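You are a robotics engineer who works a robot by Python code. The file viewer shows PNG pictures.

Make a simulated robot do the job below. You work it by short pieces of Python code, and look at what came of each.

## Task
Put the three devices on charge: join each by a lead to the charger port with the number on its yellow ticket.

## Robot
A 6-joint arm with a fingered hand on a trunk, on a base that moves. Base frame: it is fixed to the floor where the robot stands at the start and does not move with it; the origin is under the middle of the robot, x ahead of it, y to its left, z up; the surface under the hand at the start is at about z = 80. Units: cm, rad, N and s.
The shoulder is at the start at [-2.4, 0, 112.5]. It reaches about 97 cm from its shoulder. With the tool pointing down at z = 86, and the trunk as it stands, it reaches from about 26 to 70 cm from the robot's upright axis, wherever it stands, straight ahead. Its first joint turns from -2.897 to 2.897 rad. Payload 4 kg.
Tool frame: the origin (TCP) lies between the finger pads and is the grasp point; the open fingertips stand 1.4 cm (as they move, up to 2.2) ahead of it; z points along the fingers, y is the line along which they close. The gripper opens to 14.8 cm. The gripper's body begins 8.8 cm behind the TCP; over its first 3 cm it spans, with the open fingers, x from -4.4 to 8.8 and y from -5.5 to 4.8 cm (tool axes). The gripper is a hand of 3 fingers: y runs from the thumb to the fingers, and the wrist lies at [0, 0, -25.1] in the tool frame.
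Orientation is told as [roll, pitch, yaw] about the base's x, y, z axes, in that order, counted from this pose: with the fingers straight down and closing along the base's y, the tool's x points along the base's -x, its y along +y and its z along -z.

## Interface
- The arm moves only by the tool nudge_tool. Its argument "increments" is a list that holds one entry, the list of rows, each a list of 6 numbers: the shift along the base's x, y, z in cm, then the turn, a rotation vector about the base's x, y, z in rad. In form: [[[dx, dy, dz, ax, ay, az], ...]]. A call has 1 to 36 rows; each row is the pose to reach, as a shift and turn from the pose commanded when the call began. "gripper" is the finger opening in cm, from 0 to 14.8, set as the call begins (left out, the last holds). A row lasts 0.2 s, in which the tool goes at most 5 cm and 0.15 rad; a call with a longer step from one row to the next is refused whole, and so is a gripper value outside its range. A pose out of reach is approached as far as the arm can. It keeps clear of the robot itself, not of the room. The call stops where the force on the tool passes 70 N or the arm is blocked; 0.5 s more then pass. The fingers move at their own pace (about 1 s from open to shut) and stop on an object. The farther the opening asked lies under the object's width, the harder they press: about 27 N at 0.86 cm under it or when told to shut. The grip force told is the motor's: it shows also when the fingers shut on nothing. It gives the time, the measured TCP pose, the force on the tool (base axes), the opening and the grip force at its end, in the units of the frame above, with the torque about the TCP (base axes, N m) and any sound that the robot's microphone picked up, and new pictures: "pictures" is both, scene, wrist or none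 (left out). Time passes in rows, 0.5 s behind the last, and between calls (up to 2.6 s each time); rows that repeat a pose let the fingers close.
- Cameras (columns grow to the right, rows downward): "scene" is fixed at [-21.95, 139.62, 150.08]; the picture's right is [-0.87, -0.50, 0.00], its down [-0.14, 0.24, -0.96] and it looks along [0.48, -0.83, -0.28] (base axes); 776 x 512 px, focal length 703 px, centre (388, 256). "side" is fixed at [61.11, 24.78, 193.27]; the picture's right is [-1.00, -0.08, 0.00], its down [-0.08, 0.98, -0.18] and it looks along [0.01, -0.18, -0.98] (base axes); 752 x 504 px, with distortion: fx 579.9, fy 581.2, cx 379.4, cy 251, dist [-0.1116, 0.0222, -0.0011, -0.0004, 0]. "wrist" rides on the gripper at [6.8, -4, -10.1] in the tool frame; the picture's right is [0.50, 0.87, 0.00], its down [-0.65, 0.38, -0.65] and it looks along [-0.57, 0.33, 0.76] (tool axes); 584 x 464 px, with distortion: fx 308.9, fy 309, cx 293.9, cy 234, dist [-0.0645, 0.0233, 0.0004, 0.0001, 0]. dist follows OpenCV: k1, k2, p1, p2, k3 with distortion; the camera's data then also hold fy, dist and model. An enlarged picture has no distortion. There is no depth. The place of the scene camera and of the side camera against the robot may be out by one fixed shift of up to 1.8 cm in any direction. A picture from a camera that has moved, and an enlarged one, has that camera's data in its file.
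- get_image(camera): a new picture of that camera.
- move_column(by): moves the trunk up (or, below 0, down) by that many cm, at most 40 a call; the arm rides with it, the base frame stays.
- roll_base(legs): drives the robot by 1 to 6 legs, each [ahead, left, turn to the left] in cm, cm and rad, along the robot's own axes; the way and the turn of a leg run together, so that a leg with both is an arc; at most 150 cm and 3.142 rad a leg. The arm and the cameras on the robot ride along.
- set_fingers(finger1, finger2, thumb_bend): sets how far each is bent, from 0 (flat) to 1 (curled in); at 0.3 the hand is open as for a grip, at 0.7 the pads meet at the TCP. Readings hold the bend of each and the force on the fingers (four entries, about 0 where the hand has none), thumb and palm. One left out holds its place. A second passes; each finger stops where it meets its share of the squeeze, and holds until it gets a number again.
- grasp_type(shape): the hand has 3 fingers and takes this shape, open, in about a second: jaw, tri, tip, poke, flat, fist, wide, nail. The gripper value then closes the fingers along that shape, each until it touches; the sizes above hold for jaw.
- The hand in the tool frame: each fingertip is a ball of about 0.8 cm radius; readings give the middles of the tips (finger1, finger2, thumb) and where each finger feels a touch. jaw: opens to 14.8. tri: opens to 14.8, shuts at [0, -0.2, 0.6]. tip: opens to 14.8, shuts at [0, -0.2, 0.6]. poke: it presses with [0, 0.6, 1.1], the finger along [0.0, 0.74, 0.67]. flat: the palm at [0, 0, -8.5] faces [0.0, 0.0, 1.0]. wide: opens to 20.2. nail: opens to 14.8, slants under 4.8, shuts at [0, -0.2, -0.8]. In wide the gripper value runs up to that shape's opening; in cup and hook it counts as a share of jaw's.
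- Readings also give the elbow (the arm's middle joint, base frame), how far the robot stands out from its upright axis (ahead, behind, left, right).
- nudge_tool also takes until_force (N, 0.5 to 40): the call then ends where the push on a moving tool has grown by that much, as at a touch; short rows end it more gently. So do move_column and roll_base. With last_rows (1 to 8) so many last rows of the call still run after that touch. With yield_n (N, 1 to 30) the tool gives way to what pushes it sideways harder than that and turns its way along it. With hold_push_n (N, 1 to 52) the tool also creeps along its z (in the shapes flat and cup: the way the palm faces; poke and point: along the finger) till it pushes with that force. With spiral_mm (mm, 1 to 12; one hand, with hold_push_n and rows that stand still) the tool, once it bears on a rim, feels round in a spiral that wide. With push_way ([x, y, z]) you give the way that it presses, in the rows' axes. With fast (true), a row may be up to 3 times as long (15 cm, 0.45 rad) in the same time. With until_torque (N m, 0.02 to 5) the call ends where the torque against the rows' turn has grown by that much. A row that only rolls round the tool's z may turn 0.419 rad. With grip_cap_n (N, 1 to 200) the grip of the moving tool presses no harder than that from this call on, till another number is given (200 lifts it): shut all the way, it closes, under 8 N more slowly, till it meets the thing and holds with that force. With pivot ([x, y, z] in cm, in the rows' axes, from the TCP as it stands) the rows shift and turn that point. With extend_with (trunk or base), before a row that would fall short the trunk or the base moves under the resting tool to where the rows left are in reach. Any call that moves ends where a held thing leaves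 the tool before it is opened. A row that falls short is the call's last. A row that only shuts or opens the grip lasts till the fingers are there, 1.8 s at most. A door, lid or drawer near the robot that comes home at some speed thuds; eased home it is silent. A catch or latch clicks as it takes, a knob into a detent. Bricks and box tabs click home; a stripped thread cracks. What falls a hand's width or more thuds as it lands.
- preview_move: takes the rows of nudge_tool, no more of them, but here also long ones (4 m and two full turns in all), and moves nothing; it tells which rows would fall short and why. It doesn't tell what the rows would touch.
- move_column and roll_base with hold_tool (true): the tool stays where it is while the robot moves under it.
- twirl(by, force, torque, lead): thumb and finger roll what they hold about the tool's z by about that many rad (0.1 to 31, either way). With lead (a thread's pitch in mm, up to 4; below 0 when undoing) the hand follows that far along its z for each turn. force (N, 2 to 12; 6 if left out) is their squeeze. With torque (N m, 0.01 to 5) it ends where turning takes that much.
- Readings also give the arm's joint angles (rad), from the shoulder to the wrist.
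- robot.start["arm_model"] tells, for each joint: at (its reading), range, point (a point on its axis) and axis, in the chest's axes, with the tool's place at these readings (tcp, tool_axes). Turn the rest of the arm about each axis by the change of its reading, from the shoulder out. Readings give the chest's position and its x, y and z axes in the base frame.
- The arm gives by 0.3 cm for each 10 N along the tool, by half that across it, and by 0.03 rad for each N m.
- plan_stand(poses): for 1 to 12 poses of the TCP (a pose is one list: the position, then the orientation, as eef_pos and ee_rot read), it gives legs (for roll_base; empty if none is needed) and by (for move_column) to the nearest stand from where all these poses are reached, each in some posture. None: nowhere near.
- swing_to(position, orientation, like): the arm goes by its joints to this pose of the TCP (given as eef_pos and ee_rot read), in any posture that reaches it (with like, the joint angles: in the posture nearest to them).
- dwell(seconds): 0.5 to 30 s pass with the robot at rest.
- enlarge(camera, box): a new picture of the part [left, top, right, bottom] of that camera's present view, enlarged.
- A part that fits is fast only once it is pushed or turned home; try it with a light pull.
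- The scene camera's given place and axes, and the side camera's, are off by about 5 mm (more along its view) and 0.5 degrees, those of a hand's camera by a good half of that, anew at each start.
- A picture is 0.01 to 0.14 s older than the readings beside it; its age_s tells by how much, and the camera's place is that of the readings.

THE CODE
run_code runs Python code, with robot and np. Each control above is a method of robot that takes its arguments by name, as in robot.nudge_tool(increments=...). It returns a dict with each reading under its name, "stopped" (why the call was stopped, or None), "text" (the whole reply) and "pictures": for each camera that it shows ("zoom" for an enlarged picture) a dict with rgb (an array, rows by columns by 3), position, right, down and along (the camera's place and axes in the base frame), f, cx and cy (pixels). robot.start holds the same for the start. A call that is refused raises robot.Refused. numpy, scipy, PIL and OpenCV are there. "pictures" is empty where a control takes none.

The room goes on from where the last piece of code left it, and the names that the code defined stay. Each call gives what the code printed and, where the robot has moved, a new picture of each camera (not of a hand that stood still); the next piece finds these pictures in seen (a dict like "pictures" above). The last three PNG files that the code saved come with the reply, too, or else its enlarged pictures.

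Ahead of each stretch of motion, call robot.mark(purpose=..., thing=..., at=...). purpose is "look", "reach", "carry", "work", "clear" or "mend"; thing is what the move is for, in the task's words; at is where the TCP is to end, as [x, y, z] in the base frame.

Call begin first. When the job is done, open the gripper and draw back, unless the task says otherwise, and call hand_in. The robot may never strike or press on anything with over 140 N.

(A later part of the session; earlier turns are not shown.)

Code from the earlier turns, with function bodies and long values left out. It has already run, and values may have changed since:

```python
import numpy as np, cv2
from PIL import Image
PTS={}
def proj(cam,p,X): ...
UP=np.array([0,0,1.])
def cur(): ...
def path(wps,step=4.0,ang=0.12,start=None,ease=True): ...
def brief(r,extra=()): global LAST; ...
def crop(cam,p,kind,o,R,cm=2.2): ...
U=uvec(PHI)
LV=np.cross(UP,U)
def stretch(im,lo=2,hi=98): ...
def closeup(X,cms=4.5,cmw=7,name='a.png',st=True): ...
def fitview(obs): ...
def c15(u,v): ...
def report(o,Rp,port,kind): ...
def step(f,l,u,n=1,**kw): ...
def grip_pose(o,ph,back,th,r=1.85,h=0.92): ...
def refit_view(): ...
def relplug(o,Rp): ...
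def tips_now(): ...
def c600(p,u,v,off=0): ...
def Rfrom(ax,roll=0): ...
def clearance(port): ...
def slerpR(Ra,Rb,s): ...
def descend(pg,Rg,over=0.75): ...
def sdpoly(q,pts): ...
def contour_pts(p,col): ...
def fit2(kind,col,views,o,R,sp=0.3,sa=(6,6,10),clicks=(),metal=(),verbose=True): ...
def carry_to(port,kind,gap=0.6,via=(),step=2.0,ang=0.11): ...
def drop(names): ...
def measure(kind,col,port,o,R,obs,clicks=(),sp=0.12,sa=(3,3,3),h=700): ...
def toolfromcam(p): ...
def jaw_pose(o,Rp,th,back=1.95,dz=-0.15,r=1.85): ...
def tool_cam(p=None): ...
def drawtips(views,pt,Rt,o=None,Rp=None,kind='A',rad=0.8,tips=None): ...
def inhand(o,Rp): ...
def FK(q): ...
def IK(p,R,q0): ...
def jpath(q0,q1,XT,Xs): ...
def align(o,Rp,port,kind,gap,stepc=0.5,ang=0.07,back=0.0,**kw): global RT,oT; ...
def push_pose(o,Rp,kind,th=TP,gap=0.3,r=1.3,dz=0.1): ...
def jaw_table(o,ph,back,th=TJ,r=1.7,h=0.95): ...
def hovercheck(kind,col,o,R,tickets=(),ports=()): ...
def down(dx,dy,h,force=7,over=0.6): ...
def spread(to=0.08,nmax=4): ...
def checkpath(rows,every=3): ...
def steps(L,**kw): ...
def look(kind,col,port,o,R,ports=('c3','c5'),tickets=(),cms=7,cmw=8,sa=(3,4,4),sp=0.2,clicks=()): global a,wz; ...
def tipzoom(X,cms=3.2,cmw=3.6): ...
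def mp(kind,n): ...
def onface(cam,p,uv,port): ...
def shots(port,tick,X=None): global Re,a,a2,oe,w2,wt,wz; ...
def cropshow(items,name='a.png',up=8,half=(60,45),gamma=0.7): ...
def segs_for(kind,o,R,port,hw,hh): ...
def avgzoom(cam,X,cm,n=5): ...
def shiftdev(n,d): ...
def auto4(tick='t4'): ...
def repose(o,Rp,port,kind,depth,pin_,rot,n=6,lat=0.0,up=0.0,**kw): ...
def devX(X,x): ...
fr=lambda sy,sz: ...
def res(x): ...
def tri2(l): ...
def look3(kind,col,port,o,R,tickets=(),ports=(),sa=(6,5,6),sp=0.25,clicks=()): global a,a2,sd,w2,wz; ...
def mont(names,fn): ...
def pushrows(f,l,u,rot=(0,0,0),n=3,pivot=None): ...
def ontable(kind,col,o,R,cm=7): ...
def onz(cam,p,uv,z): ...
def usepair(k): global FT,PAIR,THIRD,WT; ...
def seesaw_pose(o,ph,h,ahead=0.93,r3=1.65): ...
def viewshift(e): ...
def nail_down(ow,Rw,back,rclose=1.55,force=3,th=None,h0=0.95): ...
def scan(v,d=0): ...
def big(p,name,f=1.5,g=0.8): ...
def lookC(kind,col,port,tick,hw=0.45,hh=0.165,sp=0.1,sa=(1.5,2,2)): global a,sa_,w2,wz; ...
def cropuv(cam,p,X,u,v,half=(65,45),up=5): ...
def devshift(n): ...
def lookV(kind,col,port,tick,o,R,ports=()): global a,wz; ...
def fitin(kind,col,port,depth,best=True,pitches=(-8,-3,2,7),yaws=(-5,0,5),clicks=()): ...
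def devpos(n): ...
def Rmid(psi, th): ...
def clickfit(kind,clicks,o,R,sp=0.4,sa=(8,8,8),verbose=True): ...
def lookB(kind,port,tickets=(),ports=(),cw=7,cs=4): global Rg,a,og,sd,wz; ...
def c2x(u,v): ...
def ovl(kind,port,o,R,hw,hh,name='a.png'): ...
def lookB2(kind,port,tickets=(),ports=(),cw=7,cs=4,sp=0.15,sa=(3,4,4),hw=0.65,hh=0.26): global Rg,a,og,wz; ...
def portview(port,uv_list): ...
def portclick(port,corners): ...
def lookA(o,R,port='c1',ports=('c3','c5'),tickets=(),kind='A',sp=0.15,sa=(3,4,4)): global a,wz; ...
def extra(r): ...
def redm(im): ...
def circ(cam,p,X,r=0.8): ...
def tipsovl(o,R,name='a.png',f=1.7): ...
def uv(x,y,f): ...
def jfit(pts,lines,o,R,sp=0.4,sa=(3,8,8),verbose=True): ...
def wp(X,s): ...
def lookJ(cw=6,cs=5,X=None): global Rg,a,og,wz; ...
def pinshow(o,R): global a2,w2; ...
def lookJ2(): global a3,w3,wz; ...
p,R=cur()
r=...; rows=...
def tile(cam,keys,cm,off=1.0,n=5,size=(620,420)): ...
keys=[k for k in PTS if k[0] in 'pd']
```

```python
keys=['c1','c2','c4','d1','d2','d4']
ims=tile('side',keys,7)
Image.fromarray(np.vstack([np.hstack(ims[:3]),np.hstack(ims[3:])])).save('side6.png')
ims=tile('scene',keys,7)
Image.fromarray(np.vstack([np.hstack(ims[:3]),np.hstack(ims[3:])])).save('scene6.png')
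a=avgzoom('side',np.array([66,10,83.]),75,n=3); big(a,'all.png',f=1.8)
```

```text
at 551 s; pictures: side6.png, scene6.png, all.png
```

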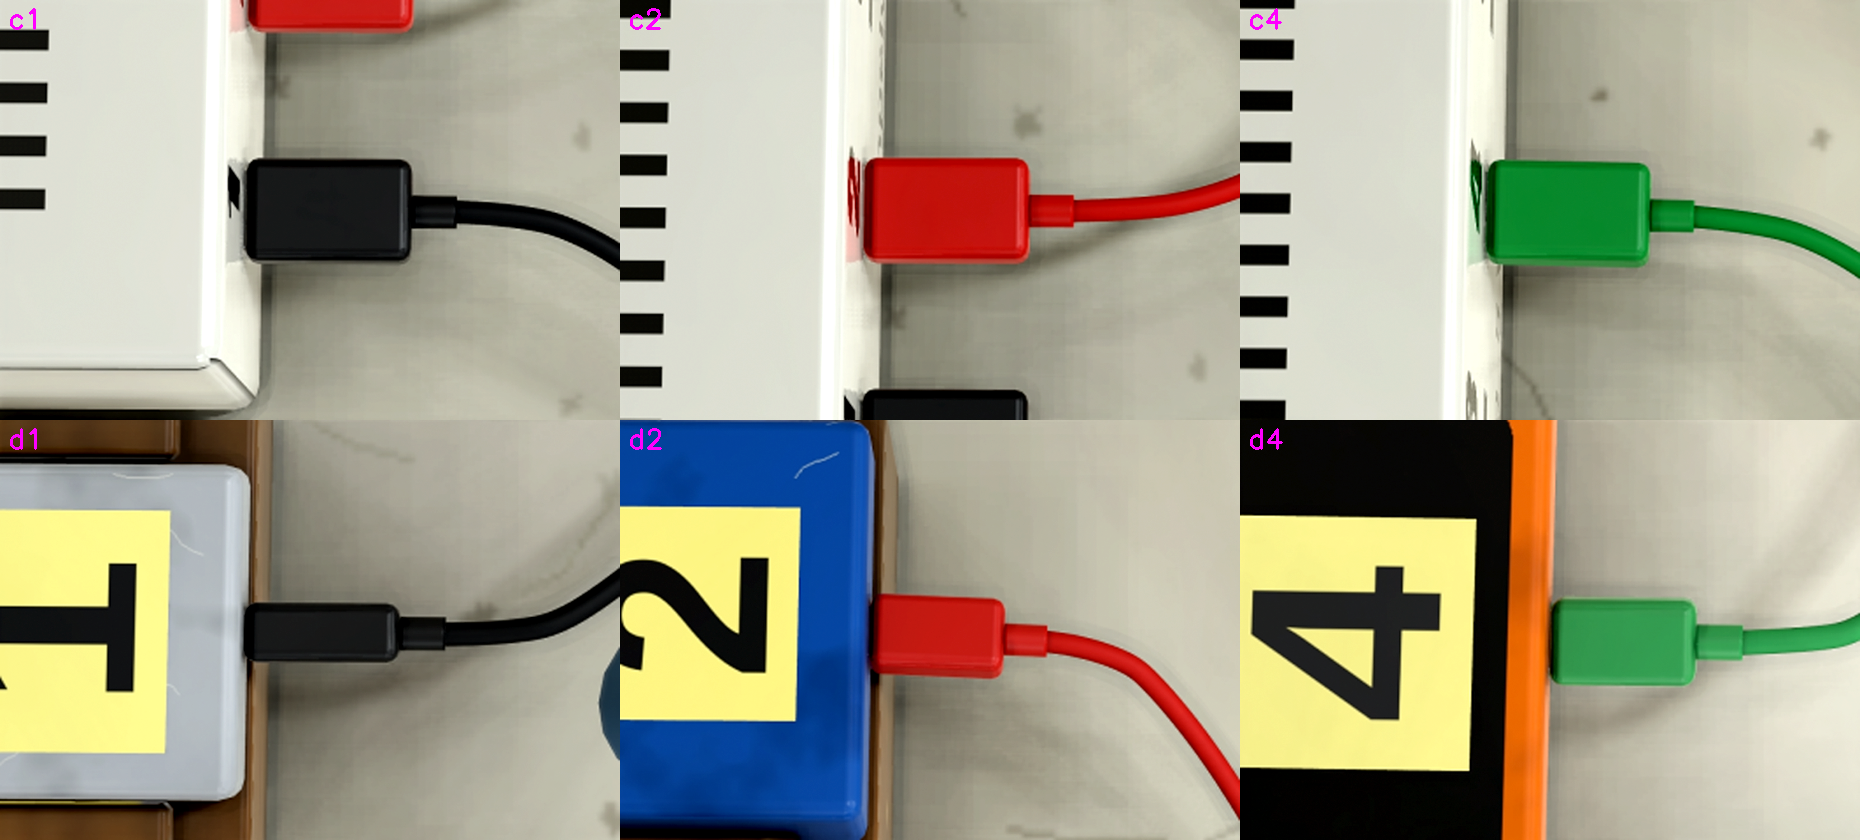

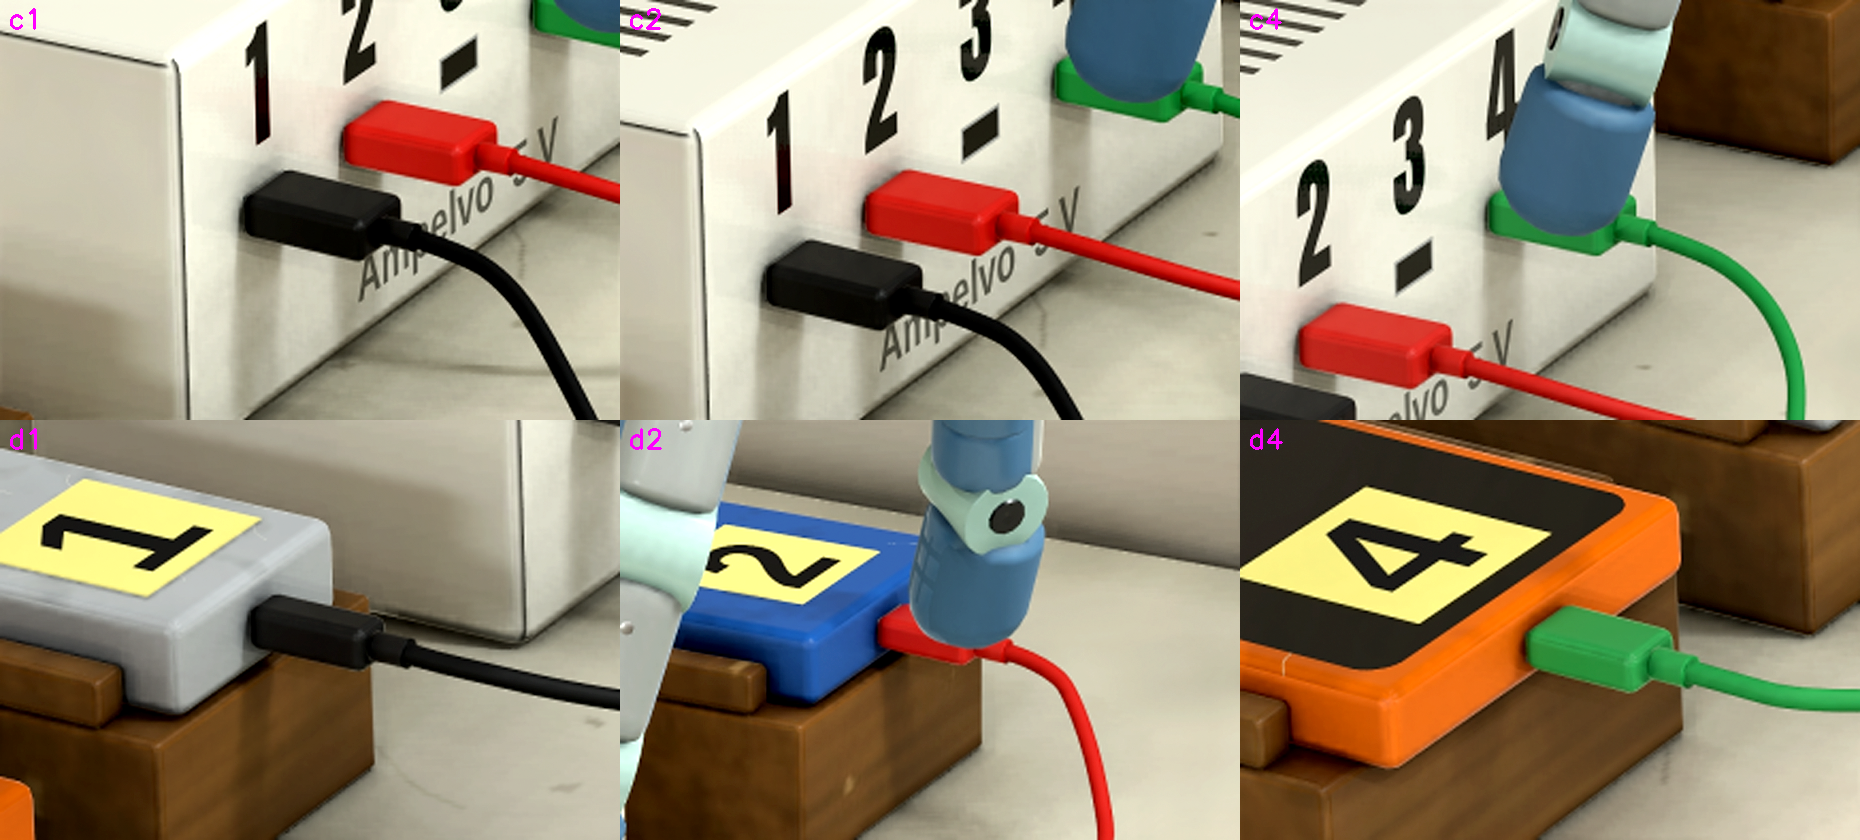

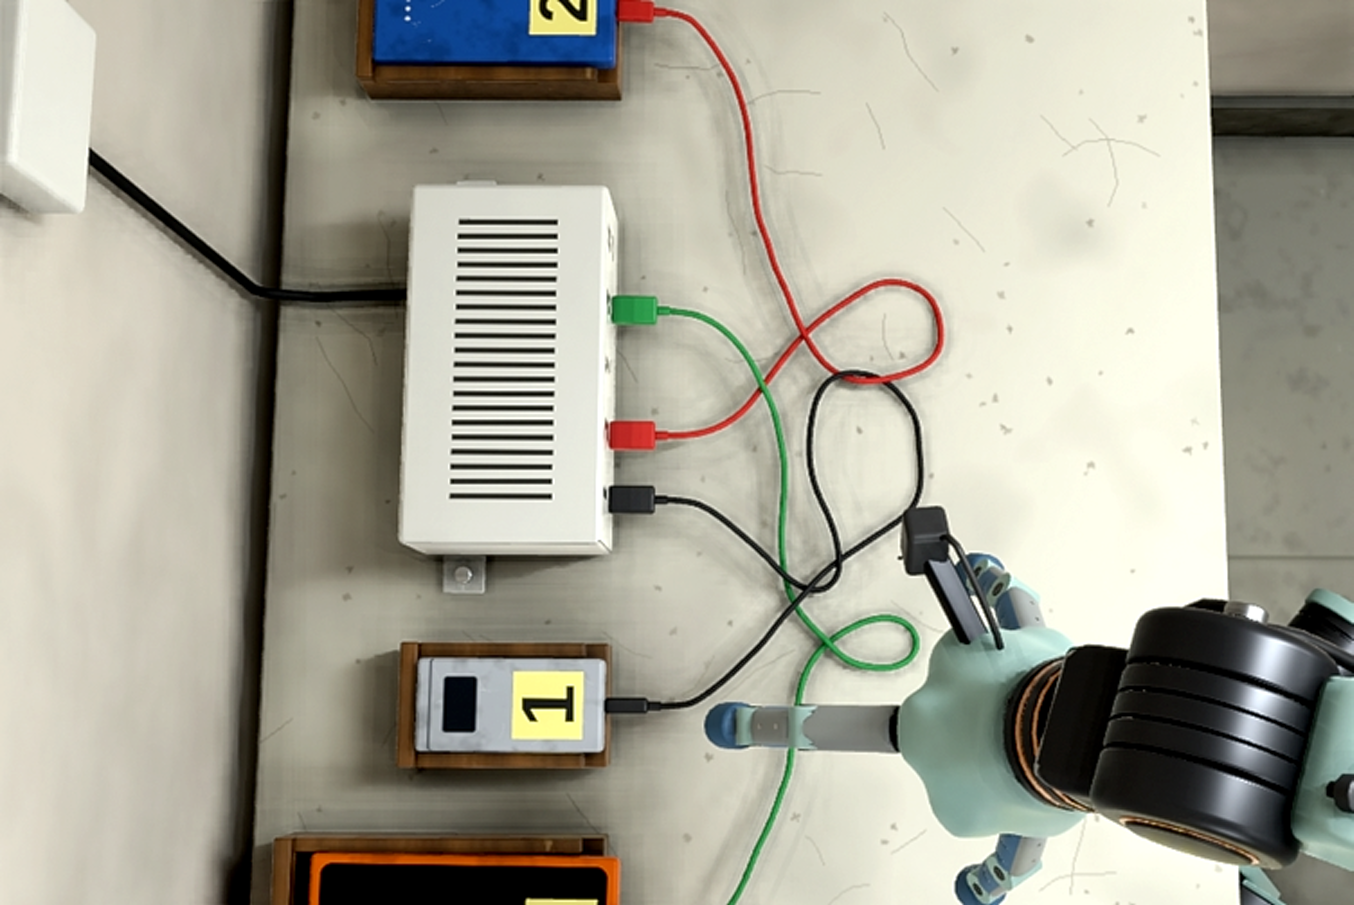

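```python
from scipy.ndimage import map_coordinates
def prof(cam,k,zt,lat=0.0,n=8):
    a=avgzoom(cam,PTS[k]-1.0*U,7,n=n)
    s=np.arange(-1.5,4.0,0.01)
    out=[]
    for l in (lat-0.25,lat,lat+0.25):
        P=np.array([PTS[k]-x*U+l*LV+zt*UP for x in s]); q=proj(cam,a,P)
        out.append(np.stack([map_coordinates(a['rgb'][...,c].astype(float),[q[:,1],q[:,0]],order=1) for c in range(3)],1))
    return s,np.mean(out,0),a
ims=[]
for k,lat in (('d2',0.42),('d4',0.42),('c1',0.55),('c2',0.55),('c4',0.55)):
    s,pr,a=prof('side',k,0.33,lat)
    g=np.linalg.norm(np.gradient(pr,axis=0),axis=1)
    from scipy.signal import find_peaks
    pk,_=find_peaks(g,height=1.5,distance=8)
    print(k,[(round(s[i],2),round(g[i],1)) for i in pk])
    if k[0]=='d':
        c=proj('side',a,np.array([PTS[k]-0.3*U+0.3*UP]))[0].astype(int)
        im=a['rgb'][c[1]-45:c[1]+45,c[0]-45:c[0]+45]
        ims.append(cv2.resize((np.clip(im/255.,0,1)**0.6*255).astype(np.uint8),None,fx=8,fy=8,interpolation=cv2.INTER_CUBIC))
Image.fromarray(np.hstack(ims)).save('s.png')
a=avgzoom('scene',PTS['d2']-0.5*U,4,n=8); big(a,'w.png',f=1.5)
```

```text
d2 [(np.float64(-1.16), np.float64(54.8)), (np.float64(-0.28), np.float64(2.8)), (np.float64(-0.14), np.float64(2.3)), (np.float64(-0.01), np.float64(13.5)), (np.float64(0.09), np.float64(7.7)), (np.float64(0.17), np.float64(13.1)), (np.float64(2.04), np.float64(4.0)), (np.float64(2.21), np.float64(10.1)), (np.float64(2.93), np.float64(6.2)), (np.float64(3.21), np.float64(2.2)), (np.float64(3.3), np.float64(1.9)), (np.float64(3.44), np.float64(2.9)), (np.float64(3.78), np.float64(5.0)), (np.float64(3.86), np.float64(2.4))]
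d4 [(np.float64(-1.23), np.float64(61.3)), (np.float64(-0.16), np.float64(62.8)), (np.float64(0.37), np.float64(35.5)), (np.float64(0.71), np.float64(4.6)), (np.float64(0.85), np.float64(4.7)), (np.float64(0.94), np.float64(12.9)), (np.float64(1.03), np.float64(14.6)), (np.float64(1.13), np.float64(11.1)), (np.float64(3.01), np.float64(3.6)), (np.float64(3.12), np.float64(4.7)), (np.float64(3.2), np.float64(8.3)), (np.float64(3.38), np.float64(2.0)), (np.float64(3.9), np.float64(3.9))]
c1 [(np.float64(-0.64), np.float64(15.7)), (np.float64(-0.55), np.float64(6.6)), (np.float64(-0.47), np.float64(7.6)), (np.float64(-0.3), np.float64(14.5)), (np.float64(-0.17), np.float64(1.9)), (np.float64(-0.03), np.float64(23.0)), (np.float64(0.08), np.float64(12.5)), (np.float64(0.18), np.float64(3.1)), (np.float64(2.42), np.float64(12.0)), (np.float64(2.59), np.float64(9.7)), (np.float64(2.8), np.float64(1.9)), (np.float64(3.31), np.float64(17.0))]
c2 [(np.float64(-0.63), np.float64(15.8)), (np.float64(-0.48), np.float64(9.6)), (np.float64(-0.39), np.float64(2.0)), (np.float64(-0.3), np.float64(11.0)), (np.float64(-0.14), np.float64(23.5)), (np.float64(-0.03), np.float64(19.3)), (np.float64(0.12), np.float64(9.1)), (np.float64(2.39), np.float64(10.5)), (np.float64(2.57), np.float64(11.7)), (np.float64(2.76), np.float64(3.0)), (np.float64(3.28), np.float64(10.0))]
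c4 [(np.float64(-0.61), np.float64(8.8)), (np.float64(-0.47), np.float64(6.1)), (np.float64(-0.39), np.float64(2.8)), (np.float64(-0.29), np.float64(9.6)), (np.float64(-0.16), np.float64(30.1)), (np.float64(-0.03), np.float64(18.1)), (np.float64(0.13), np.float64(9.2)), (np.float64(2.41), np.float64(7.0)), (np.float64(2.57), np.float64(7.7)), (np.float64(2.76), np.float64(2.5)), (np.float64(2.84), np.float64(1.5)), (np.float64(3.29), np.float64(5.3))]
at 551 s; pictures: s.png, w.png
```

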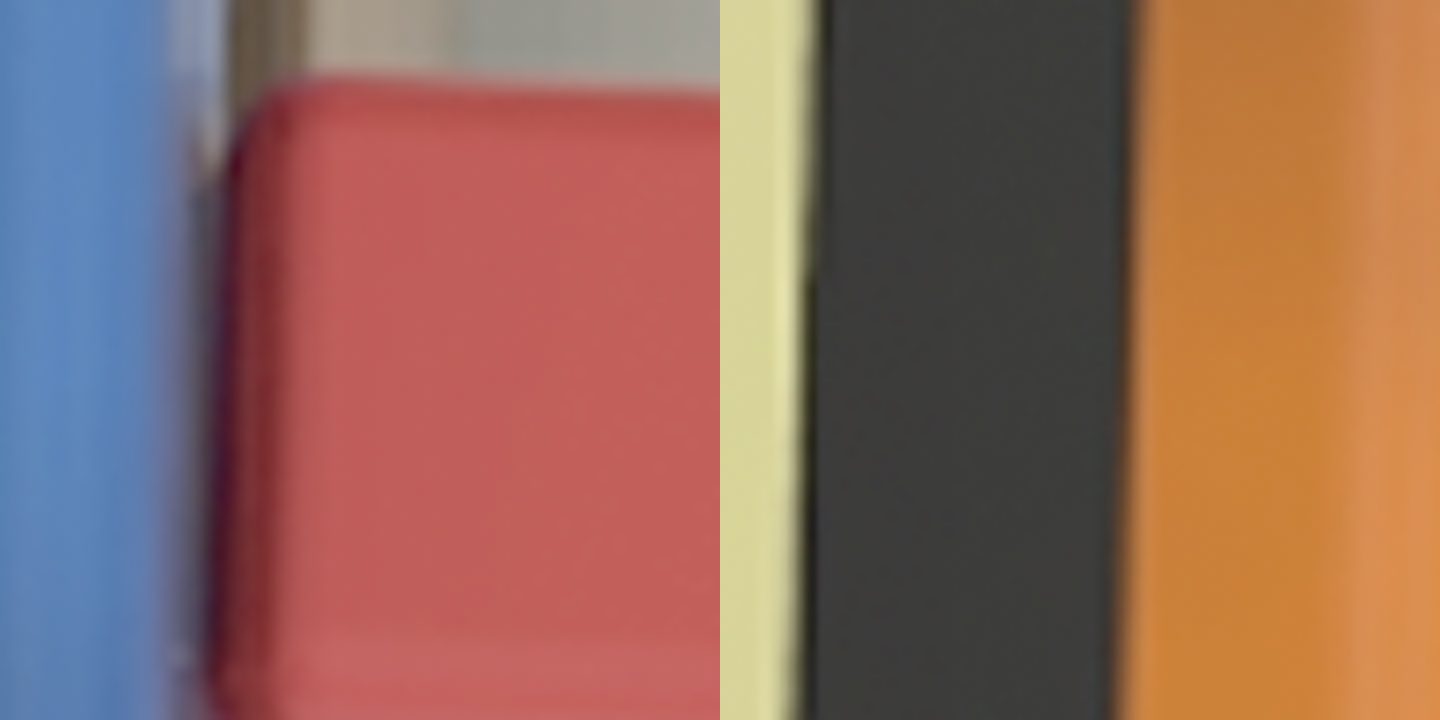

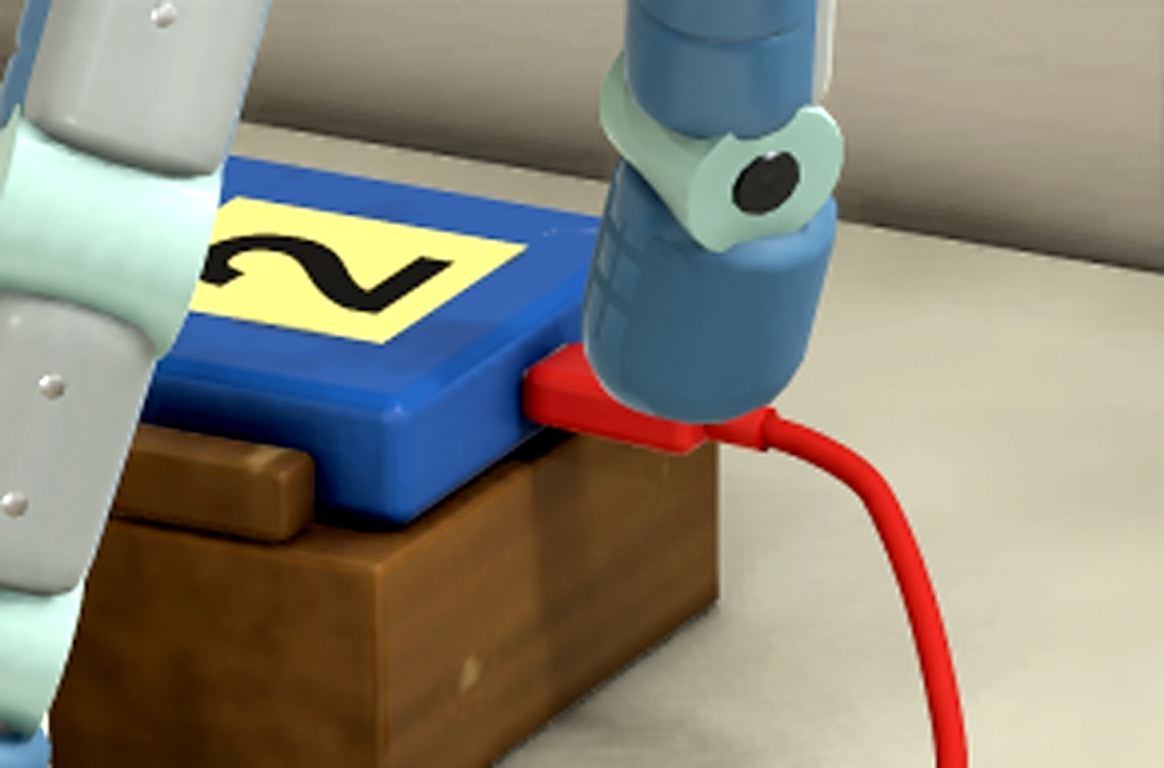

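Request:
hand_in()

```text
Handed in.
```

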